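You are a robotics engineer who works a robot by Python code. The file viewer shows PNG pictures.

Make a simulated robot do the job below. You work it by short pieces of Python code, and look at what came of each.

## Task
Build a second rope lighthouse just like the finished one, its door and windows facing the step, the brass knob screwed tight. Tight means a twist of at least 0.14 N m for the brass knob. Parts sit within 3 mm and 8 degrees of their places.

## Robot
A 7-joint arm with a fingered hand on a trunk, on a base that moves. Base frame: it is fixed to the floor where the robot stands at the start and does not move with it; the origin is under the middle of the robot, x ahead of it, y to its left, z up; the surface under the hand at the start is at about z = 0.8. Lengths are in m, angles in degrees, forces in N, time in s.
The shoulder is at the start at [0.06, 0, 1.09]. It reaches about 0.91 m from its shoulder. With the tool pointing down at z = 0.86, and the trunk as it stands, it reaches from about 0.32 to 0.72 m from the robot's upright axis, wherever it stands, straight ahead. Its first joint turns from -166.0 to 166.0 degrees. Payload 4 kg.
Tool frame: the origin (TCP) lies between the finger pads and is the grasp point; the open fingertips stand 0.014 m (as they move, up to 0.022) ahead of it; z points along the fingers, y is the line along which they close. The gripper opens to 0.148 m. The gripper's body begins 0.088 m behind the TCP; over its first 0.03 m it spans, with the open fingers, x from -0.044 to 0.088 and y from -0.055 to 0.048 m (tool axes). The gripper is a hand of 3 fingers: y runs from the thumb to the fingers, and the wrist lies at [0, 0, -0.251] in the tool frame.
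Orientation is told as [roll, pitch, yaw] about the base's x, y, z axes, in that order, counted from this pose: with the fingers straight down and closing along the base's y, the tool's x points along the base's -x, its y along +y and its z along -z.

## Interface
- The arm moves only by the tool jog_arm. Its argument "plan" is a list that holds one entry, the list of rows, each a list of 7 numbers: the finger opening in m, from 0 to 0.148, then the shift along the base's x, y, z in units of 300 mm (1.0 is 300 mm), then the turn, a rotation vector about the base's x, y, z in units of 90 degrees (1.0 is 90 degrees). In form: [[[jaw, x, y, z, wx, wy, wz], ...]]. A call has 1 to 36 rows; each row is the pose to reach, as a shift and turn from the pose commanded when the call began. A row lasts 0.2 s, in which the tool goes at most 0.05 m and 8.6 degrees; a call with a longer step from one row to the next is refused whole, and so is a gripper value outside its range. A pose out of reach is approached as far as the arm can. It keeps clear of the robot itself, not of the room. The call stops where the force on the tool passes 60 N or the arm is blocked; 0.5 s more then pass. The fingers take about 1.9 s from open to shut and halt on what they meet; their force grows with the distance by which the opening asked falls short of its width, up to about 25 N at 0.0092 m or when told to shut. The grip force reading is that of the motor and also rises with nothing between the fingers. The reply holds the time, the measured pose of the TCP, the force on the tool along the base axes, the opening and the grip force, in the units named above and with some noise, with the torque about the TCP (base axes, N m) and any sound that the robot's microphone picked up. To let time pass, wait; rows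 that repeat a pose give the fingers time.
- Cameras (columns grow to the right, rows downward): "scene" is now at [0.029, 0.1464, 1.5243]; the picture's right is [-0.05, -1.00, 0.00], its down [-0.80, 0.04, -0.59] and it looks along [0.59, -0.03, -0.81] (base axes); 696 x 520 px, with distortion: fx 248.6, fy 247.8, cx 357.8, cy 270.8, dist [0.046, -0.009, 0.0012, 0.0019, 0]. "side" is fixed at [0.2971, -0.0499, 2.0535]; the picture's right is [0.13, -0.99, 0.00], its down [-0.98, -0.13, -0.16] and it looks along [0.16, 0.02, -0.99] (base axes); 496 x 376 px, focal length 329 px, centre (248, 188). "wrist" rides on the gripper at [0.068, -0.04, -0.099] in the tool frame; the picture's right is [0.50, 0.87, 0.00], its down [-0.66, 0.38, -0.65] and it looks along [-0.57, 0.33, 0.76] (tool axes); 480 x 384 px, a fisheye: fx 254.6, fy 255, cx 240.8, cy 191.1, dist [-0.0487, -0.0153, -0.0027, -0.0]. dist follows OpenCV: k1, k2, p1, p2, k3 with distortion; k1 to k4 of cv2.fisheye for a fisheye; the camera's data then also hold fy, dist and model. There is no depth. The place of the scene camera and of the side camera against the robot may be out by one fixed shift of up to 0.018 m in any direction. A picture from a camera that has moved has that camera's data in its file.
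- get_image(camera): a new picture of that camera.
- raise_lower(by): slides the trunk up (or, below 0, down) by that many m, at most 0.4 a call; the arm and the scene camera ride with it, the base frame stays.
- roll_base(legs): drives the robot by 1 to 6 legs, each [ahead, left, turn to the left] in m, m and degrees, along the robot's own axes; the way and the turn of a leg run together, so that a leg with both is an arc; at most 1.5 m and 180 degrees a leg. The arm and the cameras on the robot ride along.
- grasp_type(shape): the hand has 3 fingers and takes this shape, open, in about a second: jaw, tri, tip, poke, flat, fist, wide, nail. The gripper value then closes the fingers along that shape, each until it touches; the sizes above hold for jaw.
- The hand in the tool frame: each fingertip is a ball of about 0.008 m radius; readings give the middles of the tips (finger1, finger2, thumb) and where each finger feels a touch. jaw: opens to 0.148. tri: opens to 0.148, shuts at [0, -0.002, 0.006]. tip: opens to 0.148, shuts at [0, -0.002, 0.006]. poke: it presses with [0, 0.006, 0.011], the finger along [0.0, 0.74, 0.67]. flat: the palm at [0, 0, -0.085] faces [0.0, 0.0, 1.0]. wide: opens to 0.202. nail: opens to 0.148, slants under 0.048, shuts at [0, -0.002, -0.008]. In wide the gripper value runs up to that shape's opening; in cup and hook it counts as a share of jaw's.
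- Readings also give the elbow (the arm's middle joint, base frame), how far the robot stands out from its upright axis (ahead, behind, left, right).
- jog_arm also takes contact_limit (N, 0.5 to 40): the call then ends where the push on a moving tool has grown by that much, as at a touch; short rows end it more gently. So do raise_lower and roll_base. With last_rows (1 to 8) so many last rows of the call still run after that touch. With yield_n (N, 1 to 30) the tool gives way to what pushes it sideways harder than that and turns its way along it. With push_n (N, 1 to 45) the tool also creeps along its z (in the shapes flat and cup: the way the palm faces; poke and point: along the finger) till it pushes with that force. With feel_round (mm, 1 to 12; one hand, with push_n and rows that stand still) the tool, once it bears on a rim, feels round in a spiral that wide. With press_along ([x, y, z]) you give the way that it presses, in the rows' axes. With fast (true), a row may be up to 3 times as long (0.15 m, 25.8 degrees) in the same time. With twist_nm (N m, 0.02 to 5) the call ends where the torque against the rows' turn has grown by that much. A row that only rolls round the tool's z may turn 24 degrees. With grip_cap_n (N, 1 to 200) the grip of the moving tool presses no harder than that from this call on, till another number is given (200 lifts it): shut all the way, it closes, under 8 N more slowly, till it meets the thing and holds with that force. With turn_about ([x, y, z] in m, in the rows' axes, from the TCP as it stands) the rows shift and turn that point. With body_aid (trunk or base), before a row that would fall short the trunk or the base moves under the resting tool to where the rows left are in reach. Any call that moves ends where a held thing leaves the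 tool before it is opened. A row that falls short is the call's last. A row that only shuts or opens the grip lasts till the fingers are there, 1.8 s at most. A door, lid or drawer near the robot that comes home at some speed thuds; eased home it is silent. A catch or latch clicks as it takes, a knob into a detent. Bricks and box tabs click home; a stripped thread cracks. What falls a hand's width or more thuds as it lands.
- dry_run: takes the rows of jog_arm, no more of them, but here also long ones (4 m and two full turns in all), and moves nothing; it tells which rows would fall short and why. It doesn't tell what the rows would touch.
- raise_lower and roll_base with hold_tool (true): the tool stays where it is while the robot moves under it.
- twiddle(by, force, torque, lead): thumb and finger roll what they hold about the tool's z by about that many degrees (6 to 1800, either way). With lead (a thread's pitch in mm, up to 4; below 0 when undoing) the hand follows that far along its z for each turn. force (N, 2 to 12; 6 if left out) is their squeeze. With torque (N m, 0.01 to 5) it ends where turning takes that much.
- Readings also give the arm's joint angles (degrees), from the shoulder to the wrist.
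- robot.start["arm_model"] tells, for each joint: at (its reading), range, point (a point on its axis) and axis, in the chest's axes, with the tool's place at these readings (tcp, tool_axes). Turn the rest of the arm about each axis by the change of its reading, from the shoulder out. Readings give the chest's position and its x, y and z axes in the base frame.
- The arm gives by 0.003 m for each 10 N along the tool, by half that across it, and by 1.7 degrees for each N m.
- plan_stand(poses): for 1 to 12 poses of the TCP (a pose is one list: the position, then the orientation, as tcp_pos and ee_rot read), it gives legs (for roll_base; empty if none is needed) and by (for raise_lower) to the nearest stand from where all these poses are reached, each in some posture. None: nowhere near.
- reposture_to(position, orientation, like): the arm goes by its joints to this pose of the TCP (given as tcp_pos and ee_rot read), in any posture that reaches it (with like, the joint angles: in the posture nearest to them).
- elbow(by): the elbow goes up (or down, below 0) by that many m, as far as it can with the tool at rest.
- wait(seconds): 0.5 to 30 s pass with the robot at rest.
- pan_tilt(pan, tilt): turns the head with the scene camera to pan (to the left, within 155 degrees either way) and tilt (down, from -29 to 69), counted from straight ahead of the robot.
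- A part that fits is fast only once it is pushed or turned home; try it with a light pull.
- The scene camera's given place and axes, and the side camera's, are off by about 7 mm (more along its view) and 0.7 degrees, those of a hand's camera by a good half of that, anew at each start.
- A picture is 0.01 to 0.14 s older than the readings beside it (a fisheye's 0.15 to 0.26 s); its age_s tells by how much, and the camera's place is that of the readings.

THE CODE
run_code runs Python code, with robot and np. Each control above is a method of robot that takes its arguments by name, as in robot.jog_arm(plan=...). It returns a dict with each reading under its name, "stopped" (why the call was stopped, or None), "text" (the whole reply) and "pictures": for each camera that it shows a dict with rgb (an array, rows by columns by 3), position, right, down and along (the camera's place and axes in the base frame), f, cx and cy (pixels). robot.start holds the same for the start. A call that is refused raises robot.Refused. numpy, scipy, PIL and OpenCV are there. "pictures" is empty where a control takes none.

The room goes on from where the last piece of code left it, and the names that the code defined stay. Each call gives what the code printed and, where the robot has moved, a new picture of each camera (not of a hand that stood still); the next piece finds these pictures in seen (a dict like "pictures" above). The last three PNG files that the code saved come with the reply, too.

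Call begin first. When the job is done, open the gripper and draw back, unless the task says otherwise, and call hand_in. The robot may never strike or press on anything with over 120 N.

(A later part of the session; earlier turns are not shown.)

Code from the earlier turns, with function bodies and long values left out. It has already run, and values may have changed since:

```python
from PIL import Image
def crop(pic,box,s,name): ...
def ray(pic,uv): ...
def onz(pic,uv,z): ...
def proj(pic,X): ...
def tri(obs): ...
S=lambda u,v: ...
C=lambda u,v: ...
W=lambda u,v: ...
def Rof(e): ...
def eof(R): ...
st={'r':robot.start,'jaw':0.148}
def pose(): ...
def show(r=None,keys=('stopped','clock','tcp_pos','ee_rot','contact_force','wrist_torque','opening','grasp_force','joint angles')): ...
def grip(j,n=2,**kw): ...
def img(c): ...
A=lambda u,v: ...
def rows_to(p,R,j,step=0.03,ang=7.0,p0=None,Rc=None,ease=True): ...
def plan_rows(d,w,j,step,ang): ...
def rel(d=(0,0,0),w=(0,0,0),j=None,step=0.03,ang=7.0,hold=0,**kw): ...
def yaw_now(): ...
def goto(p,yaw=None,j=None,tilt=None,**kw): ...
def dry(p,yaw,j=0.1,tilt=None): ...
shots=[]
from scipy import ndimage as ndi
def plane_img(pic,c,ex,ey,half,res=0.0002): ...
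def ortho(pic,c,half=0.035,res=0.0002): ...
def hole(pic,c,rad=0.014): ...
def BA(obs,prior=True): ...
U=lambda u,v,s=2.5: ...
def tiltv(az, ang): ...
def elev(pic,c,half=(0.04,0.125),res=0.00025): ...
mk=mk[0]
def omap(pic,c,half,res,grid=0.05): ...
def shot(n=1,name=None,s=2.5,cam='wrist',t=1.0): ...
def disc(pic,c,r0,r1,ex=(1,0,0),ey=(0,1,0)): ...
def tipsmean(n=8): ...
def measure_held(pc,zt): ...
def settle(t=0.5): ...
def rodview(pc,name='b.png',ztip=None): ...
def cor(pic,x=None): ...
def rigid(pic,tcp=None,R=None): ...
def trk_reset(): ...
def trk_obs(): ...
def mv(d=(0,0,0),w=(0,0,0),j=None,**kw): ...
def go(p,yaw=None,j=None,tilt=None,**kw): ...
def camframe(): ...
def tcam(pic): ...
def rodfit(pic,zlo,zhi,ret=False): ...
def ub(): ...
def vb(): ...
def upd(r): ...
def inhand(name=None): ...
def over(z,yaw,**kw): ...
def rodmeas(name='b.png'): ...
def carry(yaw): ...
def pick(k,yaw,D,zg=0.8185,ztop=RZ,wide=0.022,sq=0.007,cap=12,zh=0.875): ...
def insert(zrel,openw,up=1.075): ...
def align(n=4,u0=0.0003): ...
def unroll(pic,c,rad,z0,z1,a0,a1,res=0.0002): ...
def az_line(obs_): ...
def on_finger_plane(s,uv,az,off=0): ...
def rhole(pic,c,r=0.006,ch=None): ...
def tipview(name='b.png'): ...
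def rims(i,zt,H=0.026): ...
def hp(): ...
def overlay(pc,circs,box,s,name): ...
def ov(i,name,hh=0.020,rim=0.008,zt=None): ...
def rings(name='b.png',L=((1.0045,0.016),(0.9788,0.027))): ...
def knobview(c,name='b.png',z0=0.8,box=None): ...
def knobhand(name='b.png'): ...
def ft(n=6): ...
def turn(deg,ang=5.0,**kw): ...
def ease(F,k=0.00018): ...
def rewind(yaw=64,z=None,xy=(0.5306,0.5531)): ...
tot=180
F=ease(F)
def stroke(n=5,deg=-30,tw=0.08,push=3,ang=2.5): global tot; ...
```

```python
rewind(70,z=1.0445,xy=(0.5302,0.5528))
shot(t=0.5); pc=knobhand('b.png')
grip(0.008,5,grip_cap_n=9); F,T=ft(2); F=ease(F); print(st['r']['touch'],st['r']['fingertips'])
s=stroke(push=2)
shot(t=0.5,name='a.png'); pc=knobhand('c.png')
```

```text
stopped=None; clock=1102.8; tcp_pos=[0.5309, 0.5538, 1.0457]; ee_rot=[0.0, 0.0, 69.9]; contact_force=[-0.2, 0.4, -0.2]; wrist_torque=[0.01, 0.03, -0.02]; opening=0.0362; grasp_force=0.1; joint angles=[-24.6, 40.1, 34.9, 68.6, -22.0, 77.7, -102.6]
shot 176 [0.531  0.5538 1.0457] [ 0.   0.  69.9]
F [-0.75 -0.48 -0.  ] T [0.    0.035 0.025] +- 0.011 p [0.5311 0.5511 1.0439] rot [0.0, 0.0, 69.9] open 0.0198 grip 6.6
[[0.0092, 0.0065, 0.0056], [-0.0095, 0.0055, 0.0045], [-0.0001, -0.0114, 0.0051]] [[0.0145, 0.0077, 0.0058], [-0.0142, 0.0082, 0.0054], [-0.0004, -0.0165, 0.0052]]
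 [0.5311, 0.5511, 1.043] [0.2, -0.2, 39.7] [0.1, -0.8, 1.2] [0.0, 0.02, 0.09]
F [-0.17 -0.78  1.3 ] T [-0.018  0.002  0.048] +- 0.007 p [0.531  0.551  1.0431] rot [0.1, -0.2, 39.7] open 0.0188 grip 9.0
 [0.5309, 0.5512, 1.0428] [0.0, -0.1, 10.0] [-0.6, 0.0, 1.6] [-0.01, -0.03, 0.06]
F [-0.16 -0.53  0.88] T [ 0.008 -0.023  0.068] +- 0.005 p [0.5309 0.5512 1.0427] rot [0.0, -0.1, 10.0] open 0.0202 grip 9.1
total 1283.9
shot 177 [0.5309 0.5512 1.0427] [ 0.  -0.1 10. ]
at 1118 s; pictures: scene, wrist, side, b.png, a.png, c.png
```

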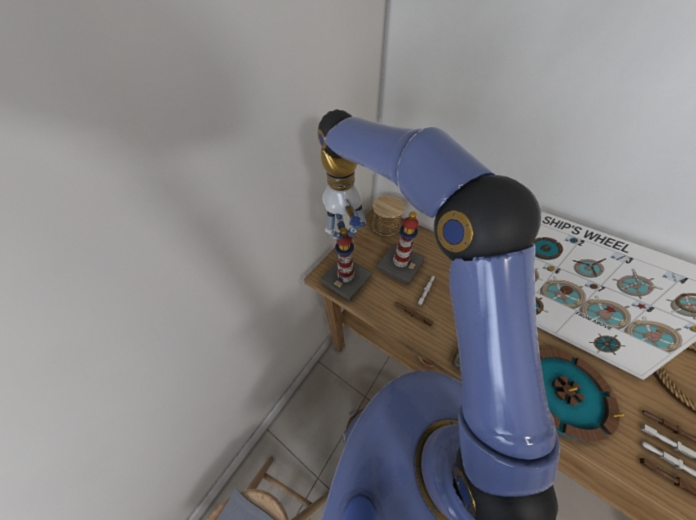

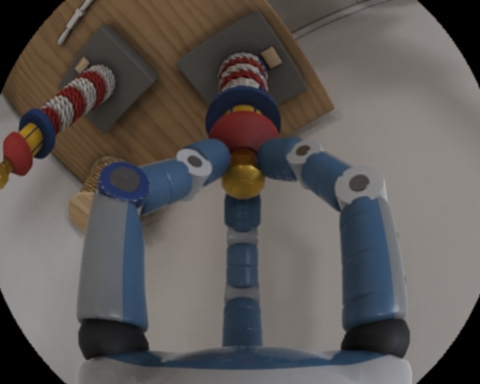

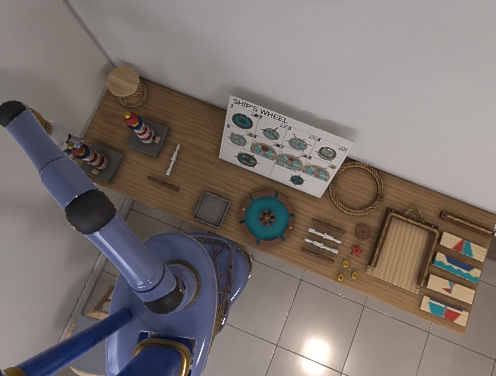

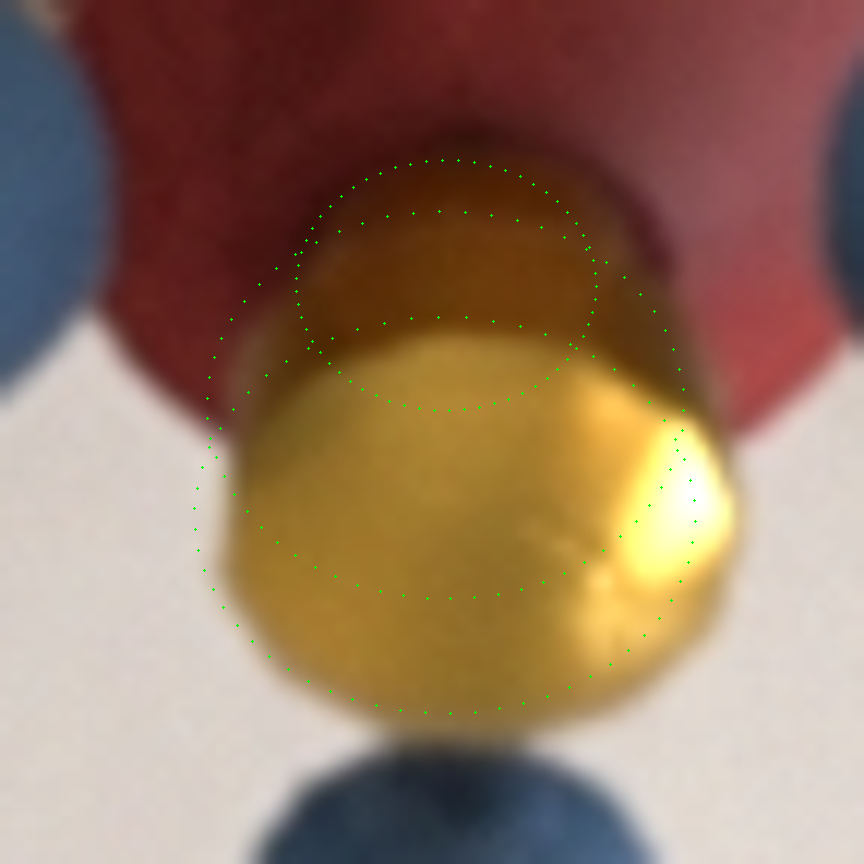

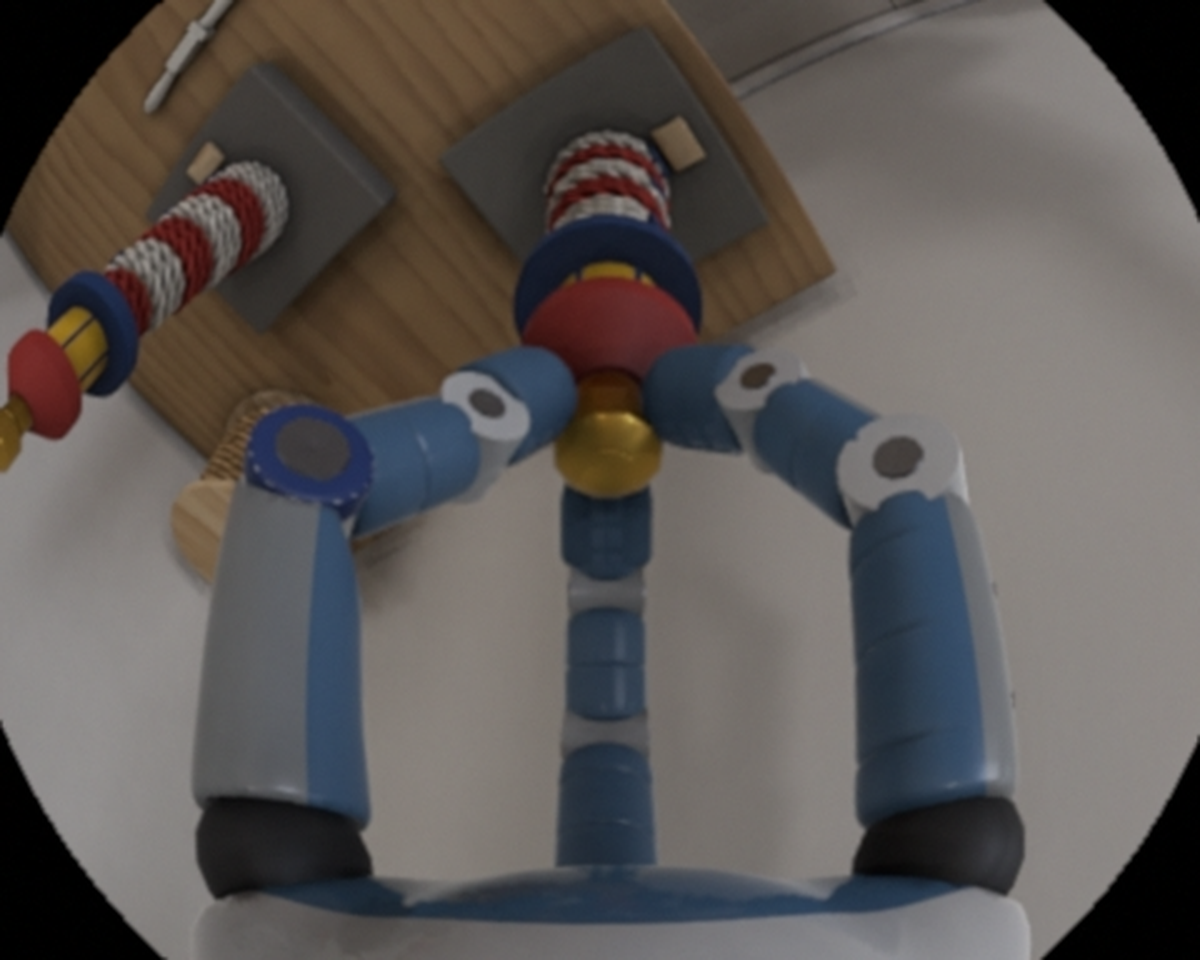

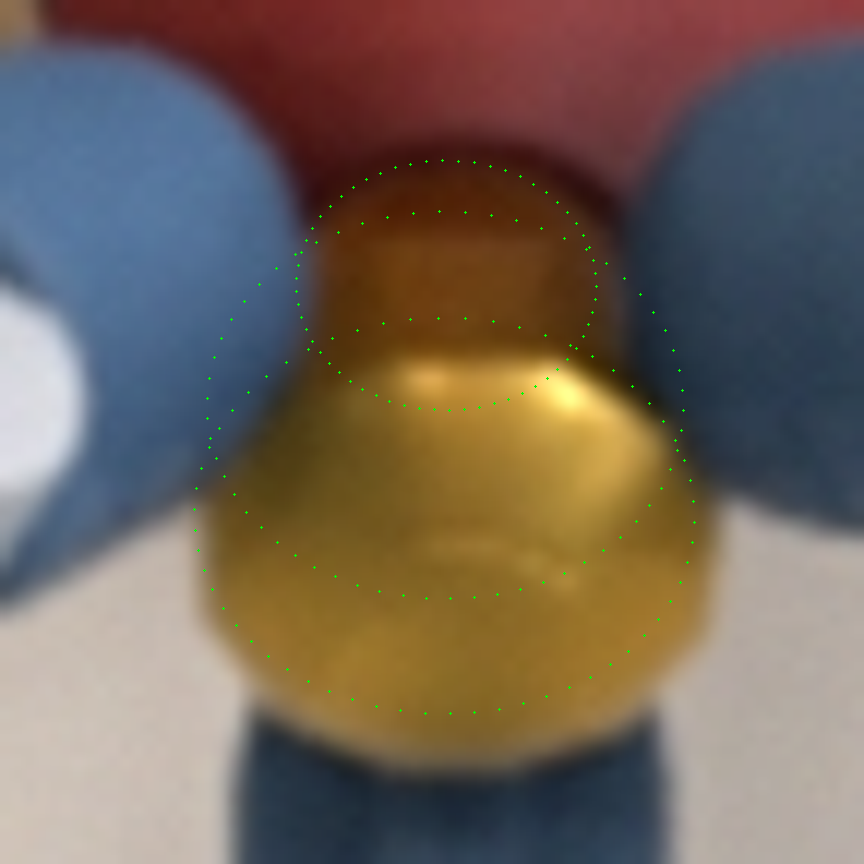

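```python
grip(0.008,4,grip_cap_n=15); F,T=ft(4)
log=[]
for i in range(4):
    y0=st['yaw']; r=turn(-22,ang=2.0,push_n=3,twist_nm=0.2); tot+=y0-st['yaw']
    F,T=ft(10); log.append((tot,T[2])); print('total',tot)
    if r['stopped'] or T[2]>0.18: break
    F=ease(F)
shot(t=0.5,name='a.png'); pc=knobhand('c.png')
```

```text
F [ 0.16 -0.66  0.41] T [-0.03  -0.017  0.068] +- 0.009 p [0.531  0.5512 1.0425] rot [0.0, -0.1, 10.0] open 0.0196 grip 14.8
 [0.5285, 0.5523, 1.0425] [0.1, 0.0, -12.1] [-1.6, -0.2, 3.0] [-0.02, 0.0, 0.06]
F [-0.32 -0.65  3.01] T [-0.024 -0.001  0.084] +- 0.006 p [0.5284 0.5522 1.0427] rot [0.1, 0.0, -12.1] open 0.0194 grip 14.8
total 1306.0
 [0.5282, 0.5521, 1.0425] [0.3, 0.0, -33.9] [-0.2, -0.8, 2.8] [-0.05, -0.01, 0.13]
F [ 0.33 -0.39  2.78] T [-0.006 -0.009  0.101] +- 0.006 p [0.5282 0.5521 1.0425] rot [0.3, 0.0, -33.9] open 0.0199 grip 15.4
total 1327.8
 [0.5282, 0.552, 1.0424] [0.2, 0.1, -56.0] [-0.1, -0.3, 1.9] [0.0, -0.03, 0.08]
F [ 0.46 -0.15  3.26] T [-0.005  0.007  0.126] +- 0.003 p [0.5283 0.552  1.0424] rot [0.2, 0.1, -56.0] open 0.02 grip 15.0
total 1349.8999999999999
 [0.5283, 0.552, 1.0423] [0.1, 0.1, -77.9] [0.0, -0.5, 3.1] [-0.02, 0.01, 0.12]
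F [ 0.53 -0.39  3.38] T [ 0.014 -0.006  0.159] +- 0.006 p [0.5282 0.552  1.0423] rot [0.1, 0.1, -78.0] open 0.02 grip 15.1
total 1371.8999999999999
shot 178 [0.5282 0.552  1.0422] [  0.1   0.1 -78. ]
at 1156 s; pictures: scene, wrist, side, a.png, c.png
```

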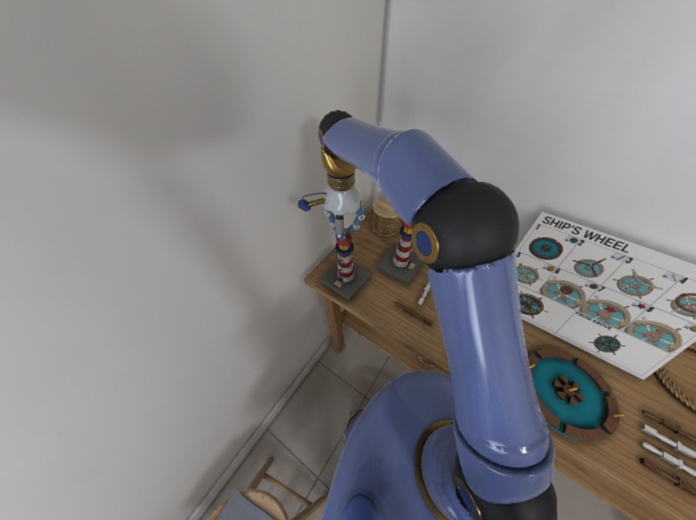

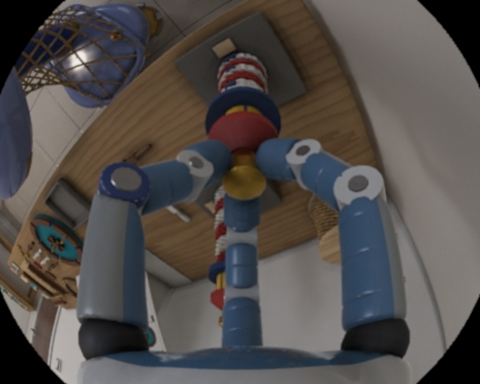

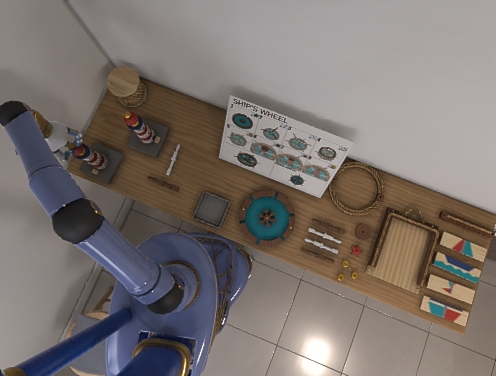

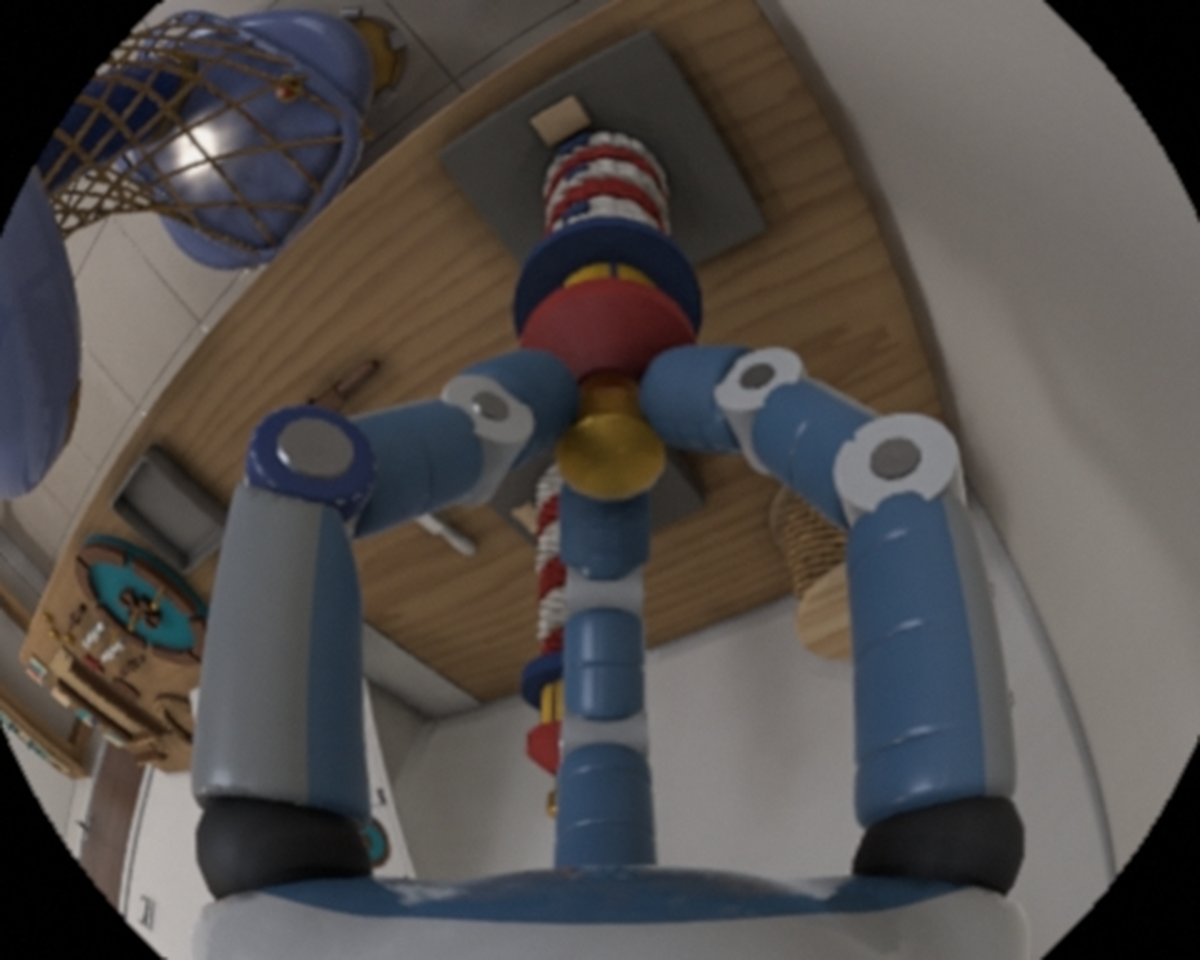

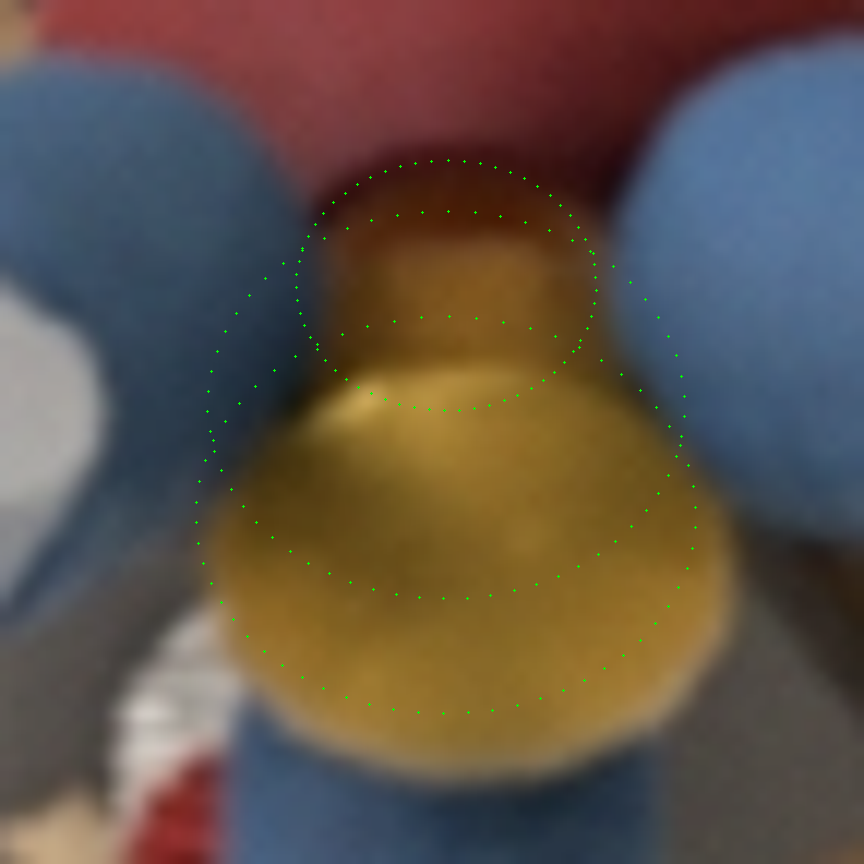

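```python
rewind(-6,z=1.0432,xy=(0.5295,0.5522))
print('free:'); F0,T0=ft(12)
shot(t=0.5); pc=knobhand('b.png')
grip(0.008,5,grip_cap_n=17); F,T=ft(3); F=ease(F); print(st['r']['touch'])
for i in range(6):
    y0=st['yaw']; r=turn(-8,ang=1.5,push_n=3); tot+=y0-st['yaw']
    F,T=ft(12); log.append((tot,T[2])); print('total',tot)
    if r['stopped'] or T[2]-T0[2]>0.183: break
    F=ease(F)
shot(t=0.5,name='a.png'); pc=knobhand('c.png')
```

```text
stopped=None; clock=1161.6; tcp_pos=[0.5299, 0.5524, 1.0449]; ee_rot=[-0.1, -0.2, -6.1]; contact_force=[0.4, 0.8, -0.8]; wrist_torque=[0.01, 0.03, 0.01]; opening=0.0375; grasp_force=0.0; joint angles=[-33.1, 37.2, 19.4, 68.9, -12.1, 75.8, -32.4]
free:
F [ 0.13  0.05 -0.04] T [ 0.005 -0.002 -0.003] +- 0.005 p [0.53   0.5524 1.0449] rot [-0.1, -0.2, -6.1] open 0.0375 grip 0.1
shot 179 [0.5299 0.5524 1.0449] [-0.1 -0.2 -6.1]
F [ 1.27  0.3  -0.02] T [ 0.01  -0.007  0.01 ] +- 0.005 p [0.5304 0.5528 1.0438] rot [-0.1, -0.2, -6.1] open 0.0203 grip 17.0
F [ 1.8  -0.06 -0.01] T [ 0.005 -0.01  -0.005] +- 0.004 p [0.5304 0.5527 1.0438] rot [-0.1, -0.2, -6.1] open 0.0207 grip 16.7
[[0.009, 0.0044, 0.0051], [-0.0094, 0.0061, 0.0043], [0.0002, -0.0108, 0.0052]]
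 [0.5297, 0.5516, 1.0441] [0.2, 0.0, -13.8] [2.7, 0.5, 2.9] [0.04, 0.01, 0.08]
F [2.07 1.14 2.72] T [ 0.035 -0.023  0.139] +- 0.008 p [0.5294 0.5517 1.0441] rot [-0.1, -0.1, -13.7] open 0.0221 grip 16.5
total 1379.6
F [0.22 0.1  2.74] T [ 0.025 -0.005  0.175] +- 0.025 p [0.5292 0.5519 1.0441] rot [-0.1, -0.1, -13.6] open 0.0221 grip 17.2
 [0.5292, 0.5519, 1.044] [0.0, 0.0, -21.6] [0.9, 1.2, 3.5] [0.03, 0.01, 0.2]
F [0.14 0.88 2.95] T [-0.006 -0.012  0.201] +- 0.005 p [0.5292 0.5519 1.044 ] rot [0.0, 0.0, -21.7] open 0.0221 grip 17.1
total 1387.5
shot 180 [0.5292 0.5519 1.0441] [  0.    0.  -21.7]
at 1192 s; pictures: scene, wrist, side, b.png, a.png, c.png
```

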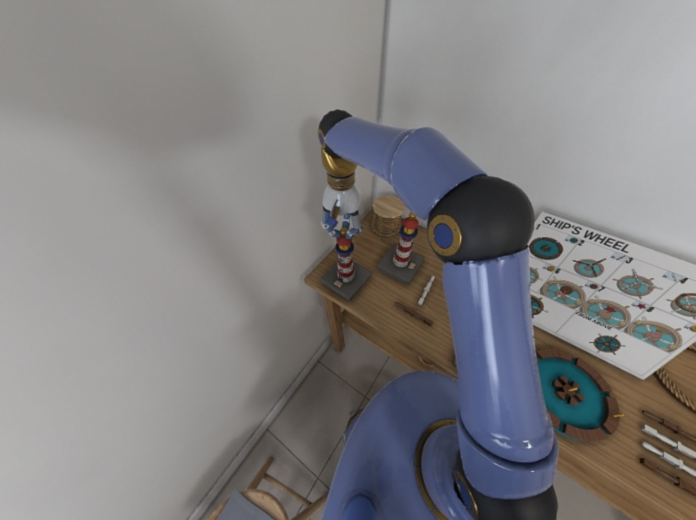

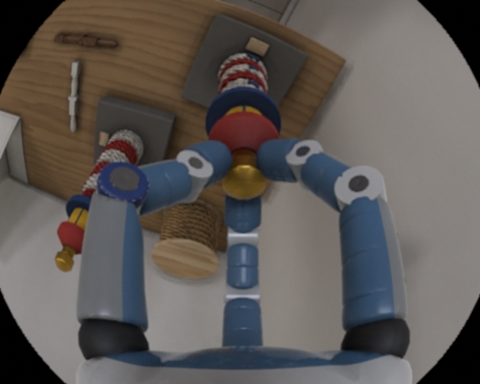

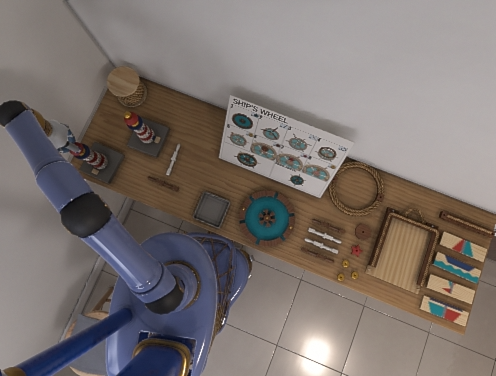

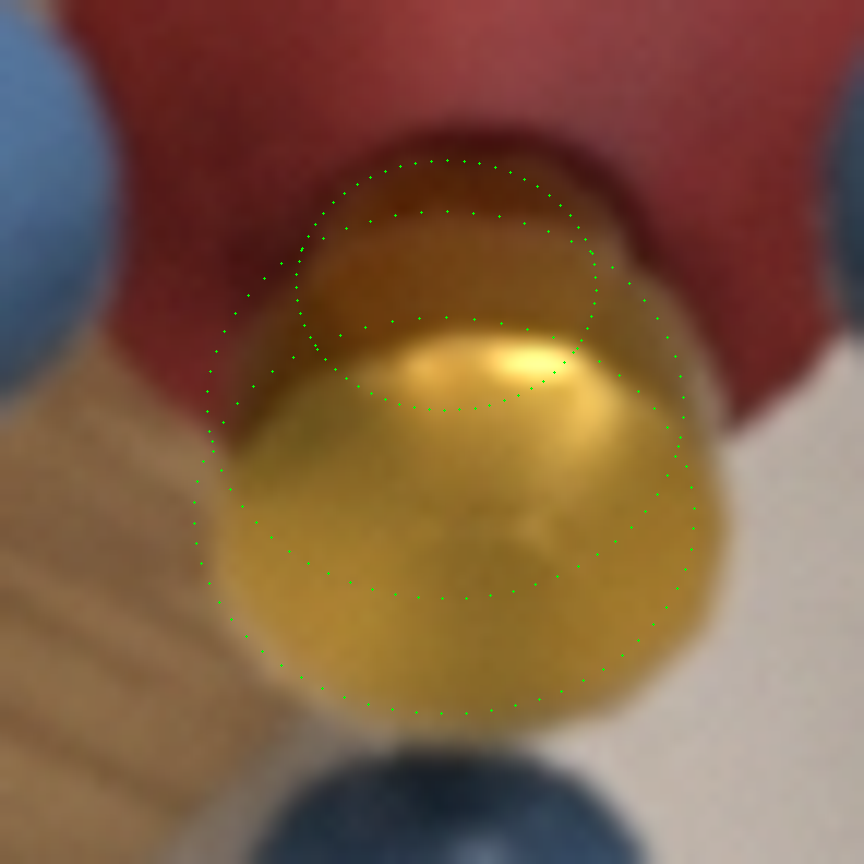

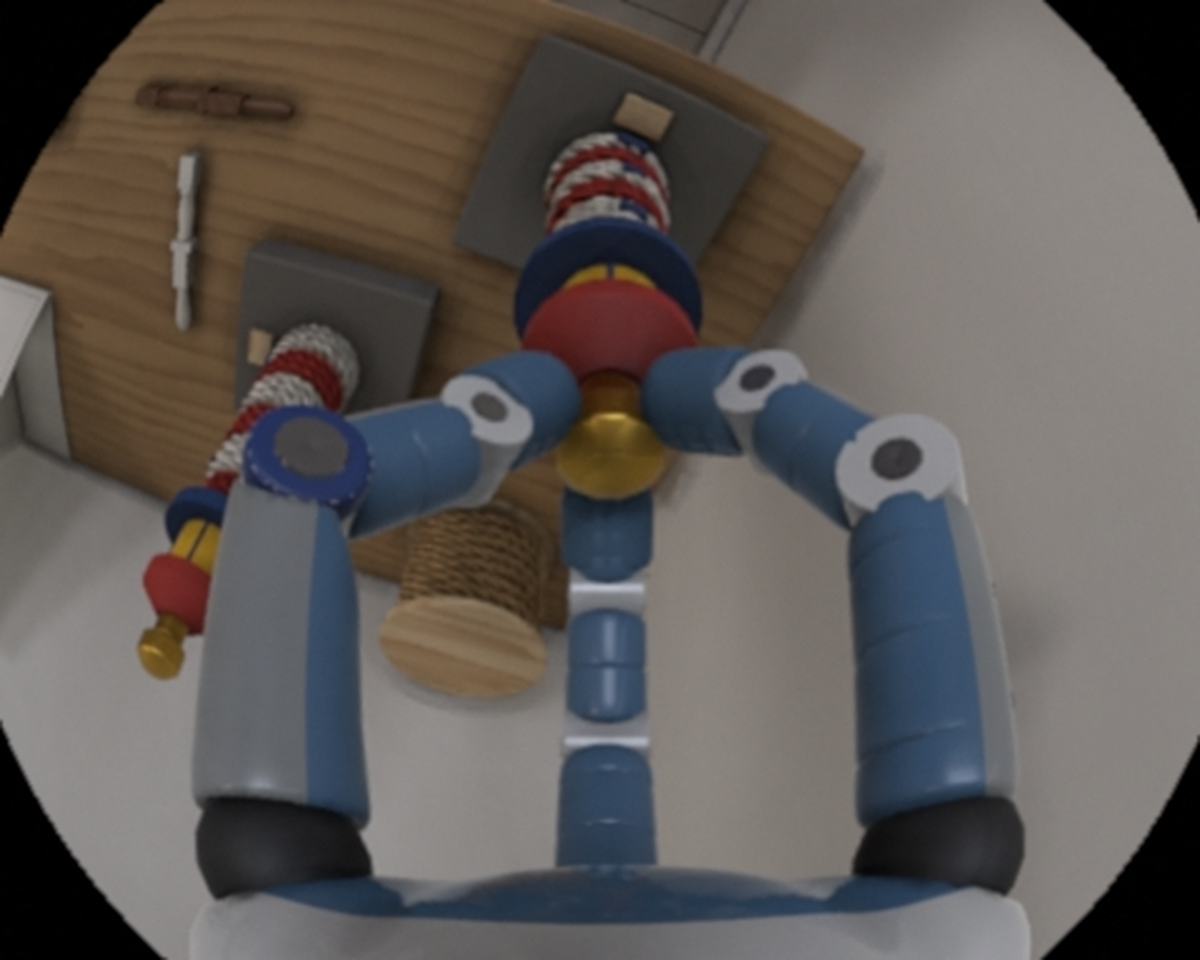

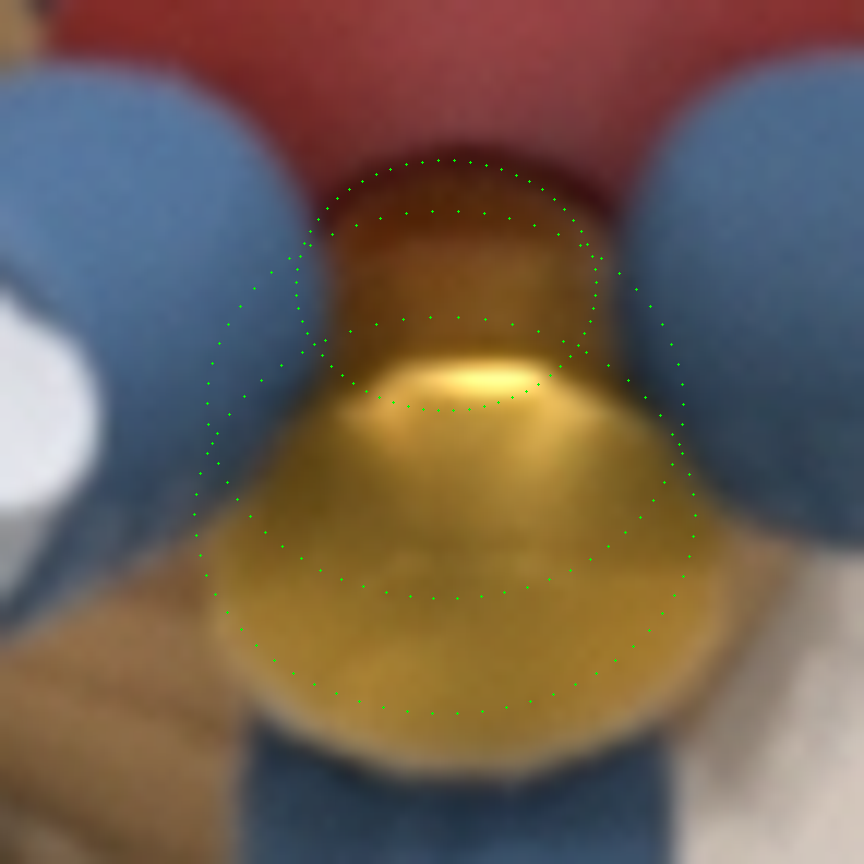

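```python
ft(8)
grip(0.045,4); settle(); trk_reset(); show()
go((0.5295,0.5522,1.11),st['yaw'],step=0.012)
go((0.44,0.50,1.11),-40)
for i in (11,12): print(i,shots[i]['tcp'],eof(shots[i]['R']),cor(shots[i])['position'])
```

```text
F [0.16 0.7  2.97] T [ 0.016 -0.034  0.189] +- 0.005 p [0.5292 0.5519 1.044 ] rot [0.0, 0.0, -21.7] open 0.0221 grip 16.9
stopped=None; clock=1199.5; tcp_pos=[0.53, 0.5529, 1.0407]; ee_rot=[0.1, 0.1, -22.1]; contact_force=[0.0, 0.0, -0.1]; wrist_torque=[0.0, 0.0, -0.03]; opening=0.0439; grasp_force=0.1; joint angles=[-34.8, 37.0, 16.2, 69.2, -9.9, 75.1, -17.8]
11 [0.5702 0.2509 1.0002] [ 15.  -24.3  56.8] [0.5708 0.1347 1.0504]
12 [0.569  0.2601 0.9288] [ 14.9 -24.3  56.8] [0.5696 0.1442 0.9792]
at 1203 s; pictures: scene, wrist, side
```

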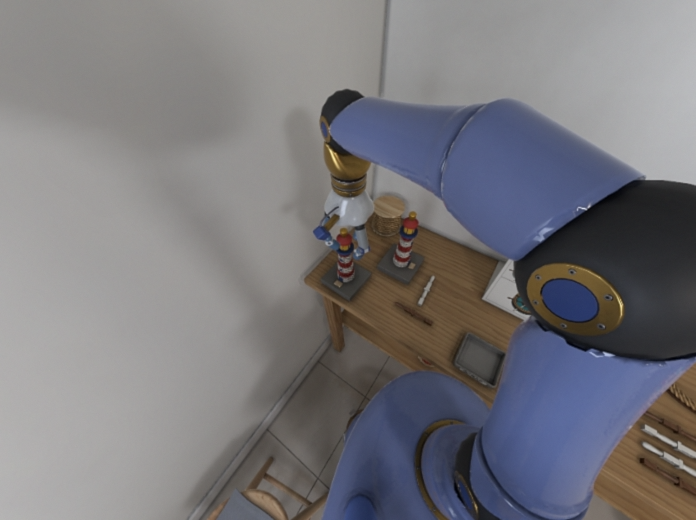

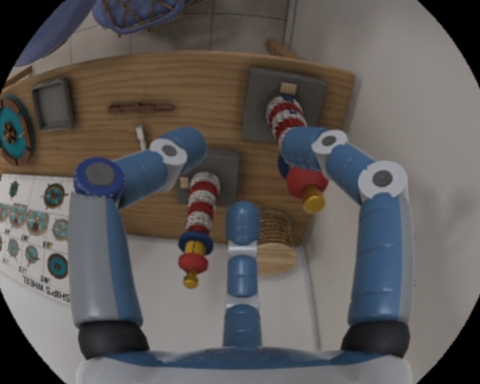

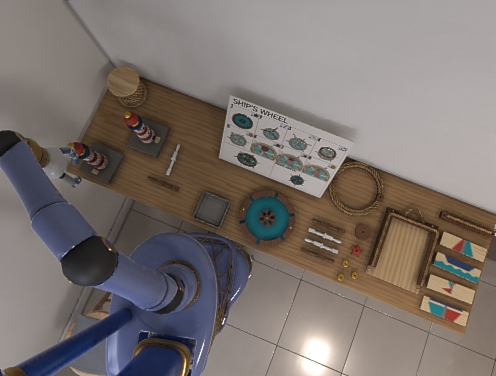

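```python
print(dry((0.37,0.54,0.96),-45,tilt=tiltv(-15,28)))
go((0.37,0.53,1.10),-45,j=0.10)
go((0.37,0.54,1.0),-45,tilt=tiltv(-15,28),step=0.02); p1=shot(name='a.png')
go((0.37,0.54,0.94),-45,tilt=tiltv(-15,28),step=0.015); p2=shot(name='b.png'); show()
MOD=np.array([mk[0],mk[1]]); print(MOD)
ims=[elev(cor(shots[11]),(MOD[0],MOD[1],0.93),(0.045,0.135),0.0003),elev(p1,(0.5298,0.553,0.93),(0.045,0.135),0.0003),elev(cor(shots[12]),(MOD[0],MOD[1],0.93),(0.045,0.135),0.0003),elev(p2,(0.5298,0.553,0.93),(0.045,0.135),0.0003)]
Image.fromarray(np.hstack(ims)).save('c.png')
```

```text
every row is in reach
fingertips at the last pose, as now bent (base frame): [[0.367, 0.569, 0.948], [0.399, 0.533, 0.969], [0.353, 0.518, 0.948]]
shot 181 [0.3705 0.5407 1.0009] [ 14.5 -23.9 -48.2]
shot 182 [0.3707 0.5399 0.9394] [ 14.7 -23.9 -48. ]
stopped=None; clock=1210.0; tcp_pos=[0.3707, 0.5399, 0.9394]; ee_rot=[14.7, -23.9, -48.0]; contact_force=[-0.2, -0.6, -0.2]; wrist_torque=[-0.01, -0.01, -0.01]; opening=0.0986; grasp_force=0.1; joint angles=[-62.7, 26.1, 12.8, 113.1, -45.2, 50.9, 61.2]
[0.6534 0.3941]
at 1210 s; pictures: scene, wrist, side, a.png, b.png, c.png
```

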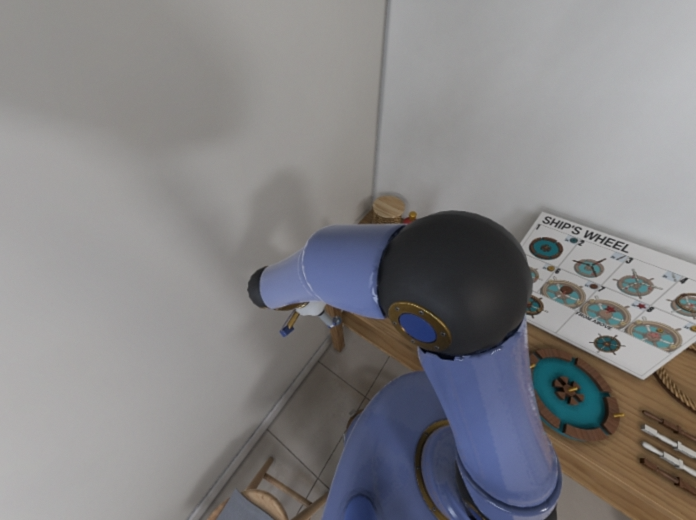

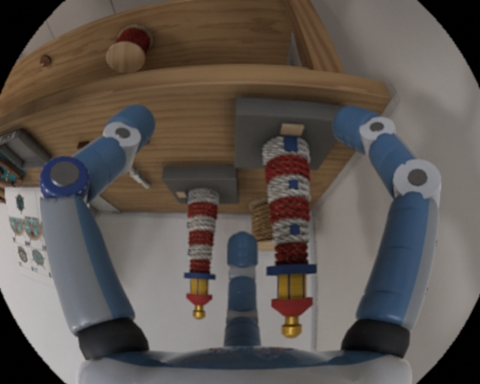

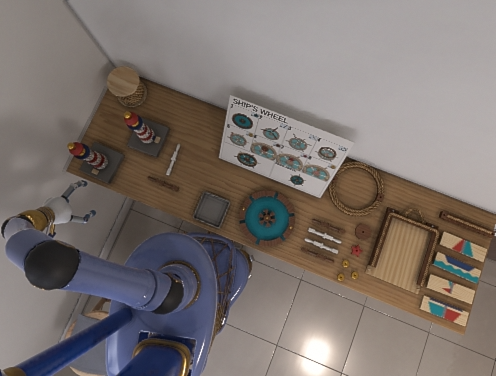

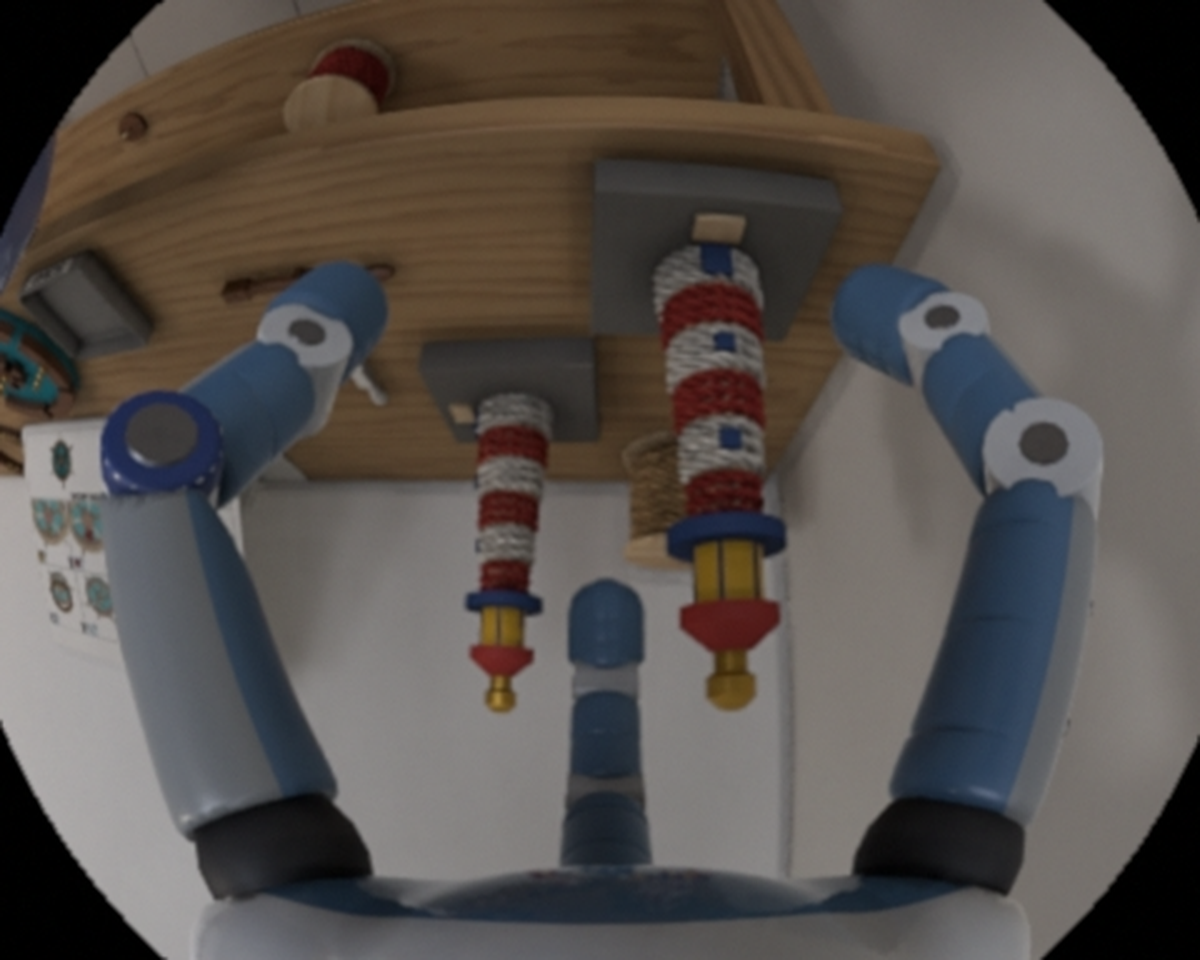

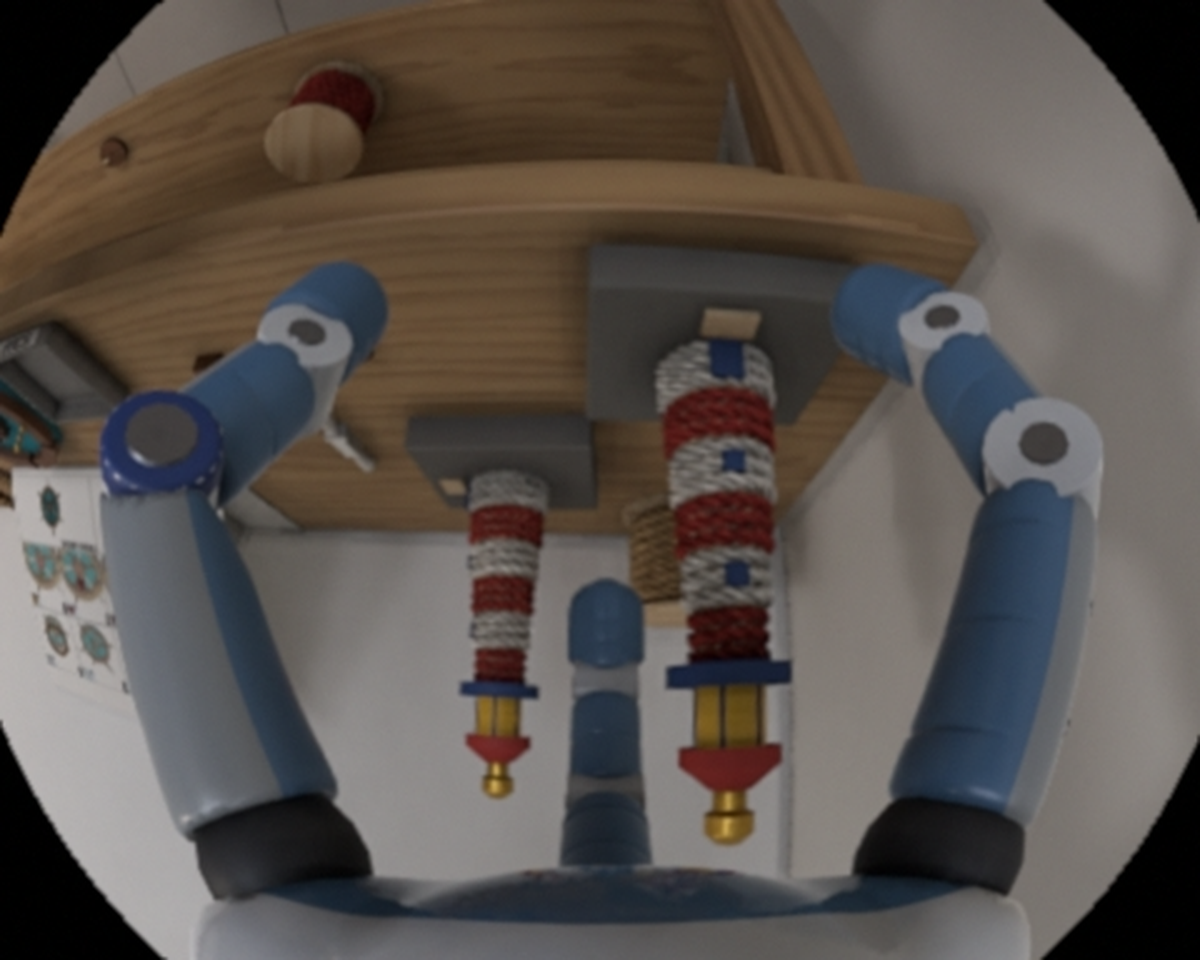

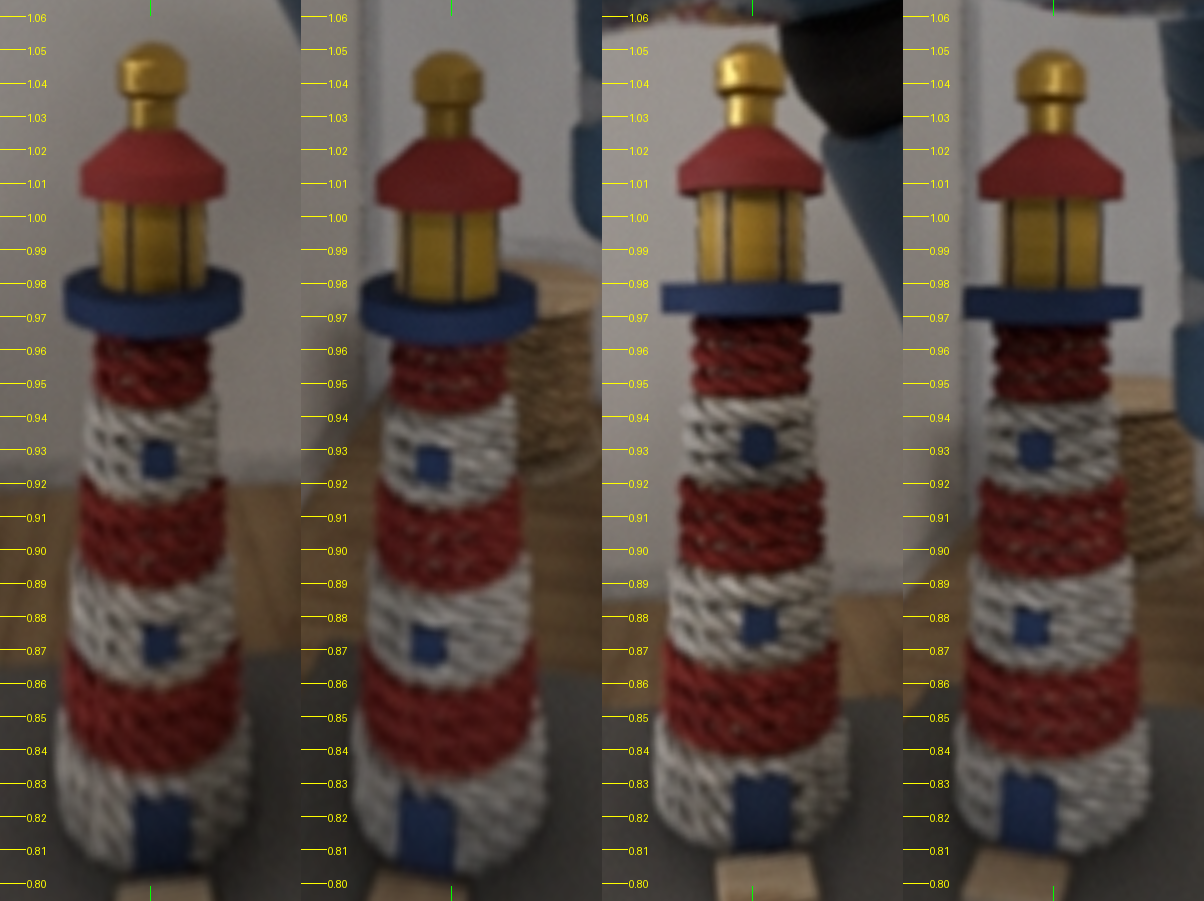

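```python
ims=[elev(p2,(MOD[0],MOD[1],0.93),(0.045,0.135),0.0003),elev(p2,(0.5298,0.553,0.93),(0.045,0.135),0.0003)]
Image.fromarray(np.hstack(ims)).save('c.png')
go((0.37,0.53,1.10),-45,step=0.025)
go((0.42,0.33,1.13),-45,j=0.14)
settle(2.0); show()
s0=robot.start['pictures']['side']['rgb']; s1=img('side')['rgb']
a=s0.astype(float); b=s1.astype(float)*(np.median(s0[150:330,260:480])/np.median(s1[150:330,260:480]))
D=np.clip(np.abs(ndi.gaussian_filter(a,(0.7,0.7,0))-ndi.gaussian_filter(b,(0.7,0.7,0))).max(2)*4,0,255).astype(np.uint8)
O=np.vstack([s0[50:345],s1[50:345],np.dstack([D]*3)[50:345]])
Image.fromarray(O).resize((O.shape[1]*2,O.shape[0]*2),Image.LANCZOS).save('a.png')
```

```text
stopped=None; clock=1216.4; tcp_pos=[0.4197, 0.329, 1.1304]; ee_rot=[-0.1, 0.1, -45.1]; contact_force=[-0.4, -0.5, 0.1]; wrist_torque=[-0.02, -0.02, 0.02]; opening=0.1388; grasp_force=0.0; joint angles=[-21.6, -5.3, 7.3, 110.7, 0.8, 74.7, -16.5]
at 1216 s; pictures: scene, wrist, side, c.png, a.png
```

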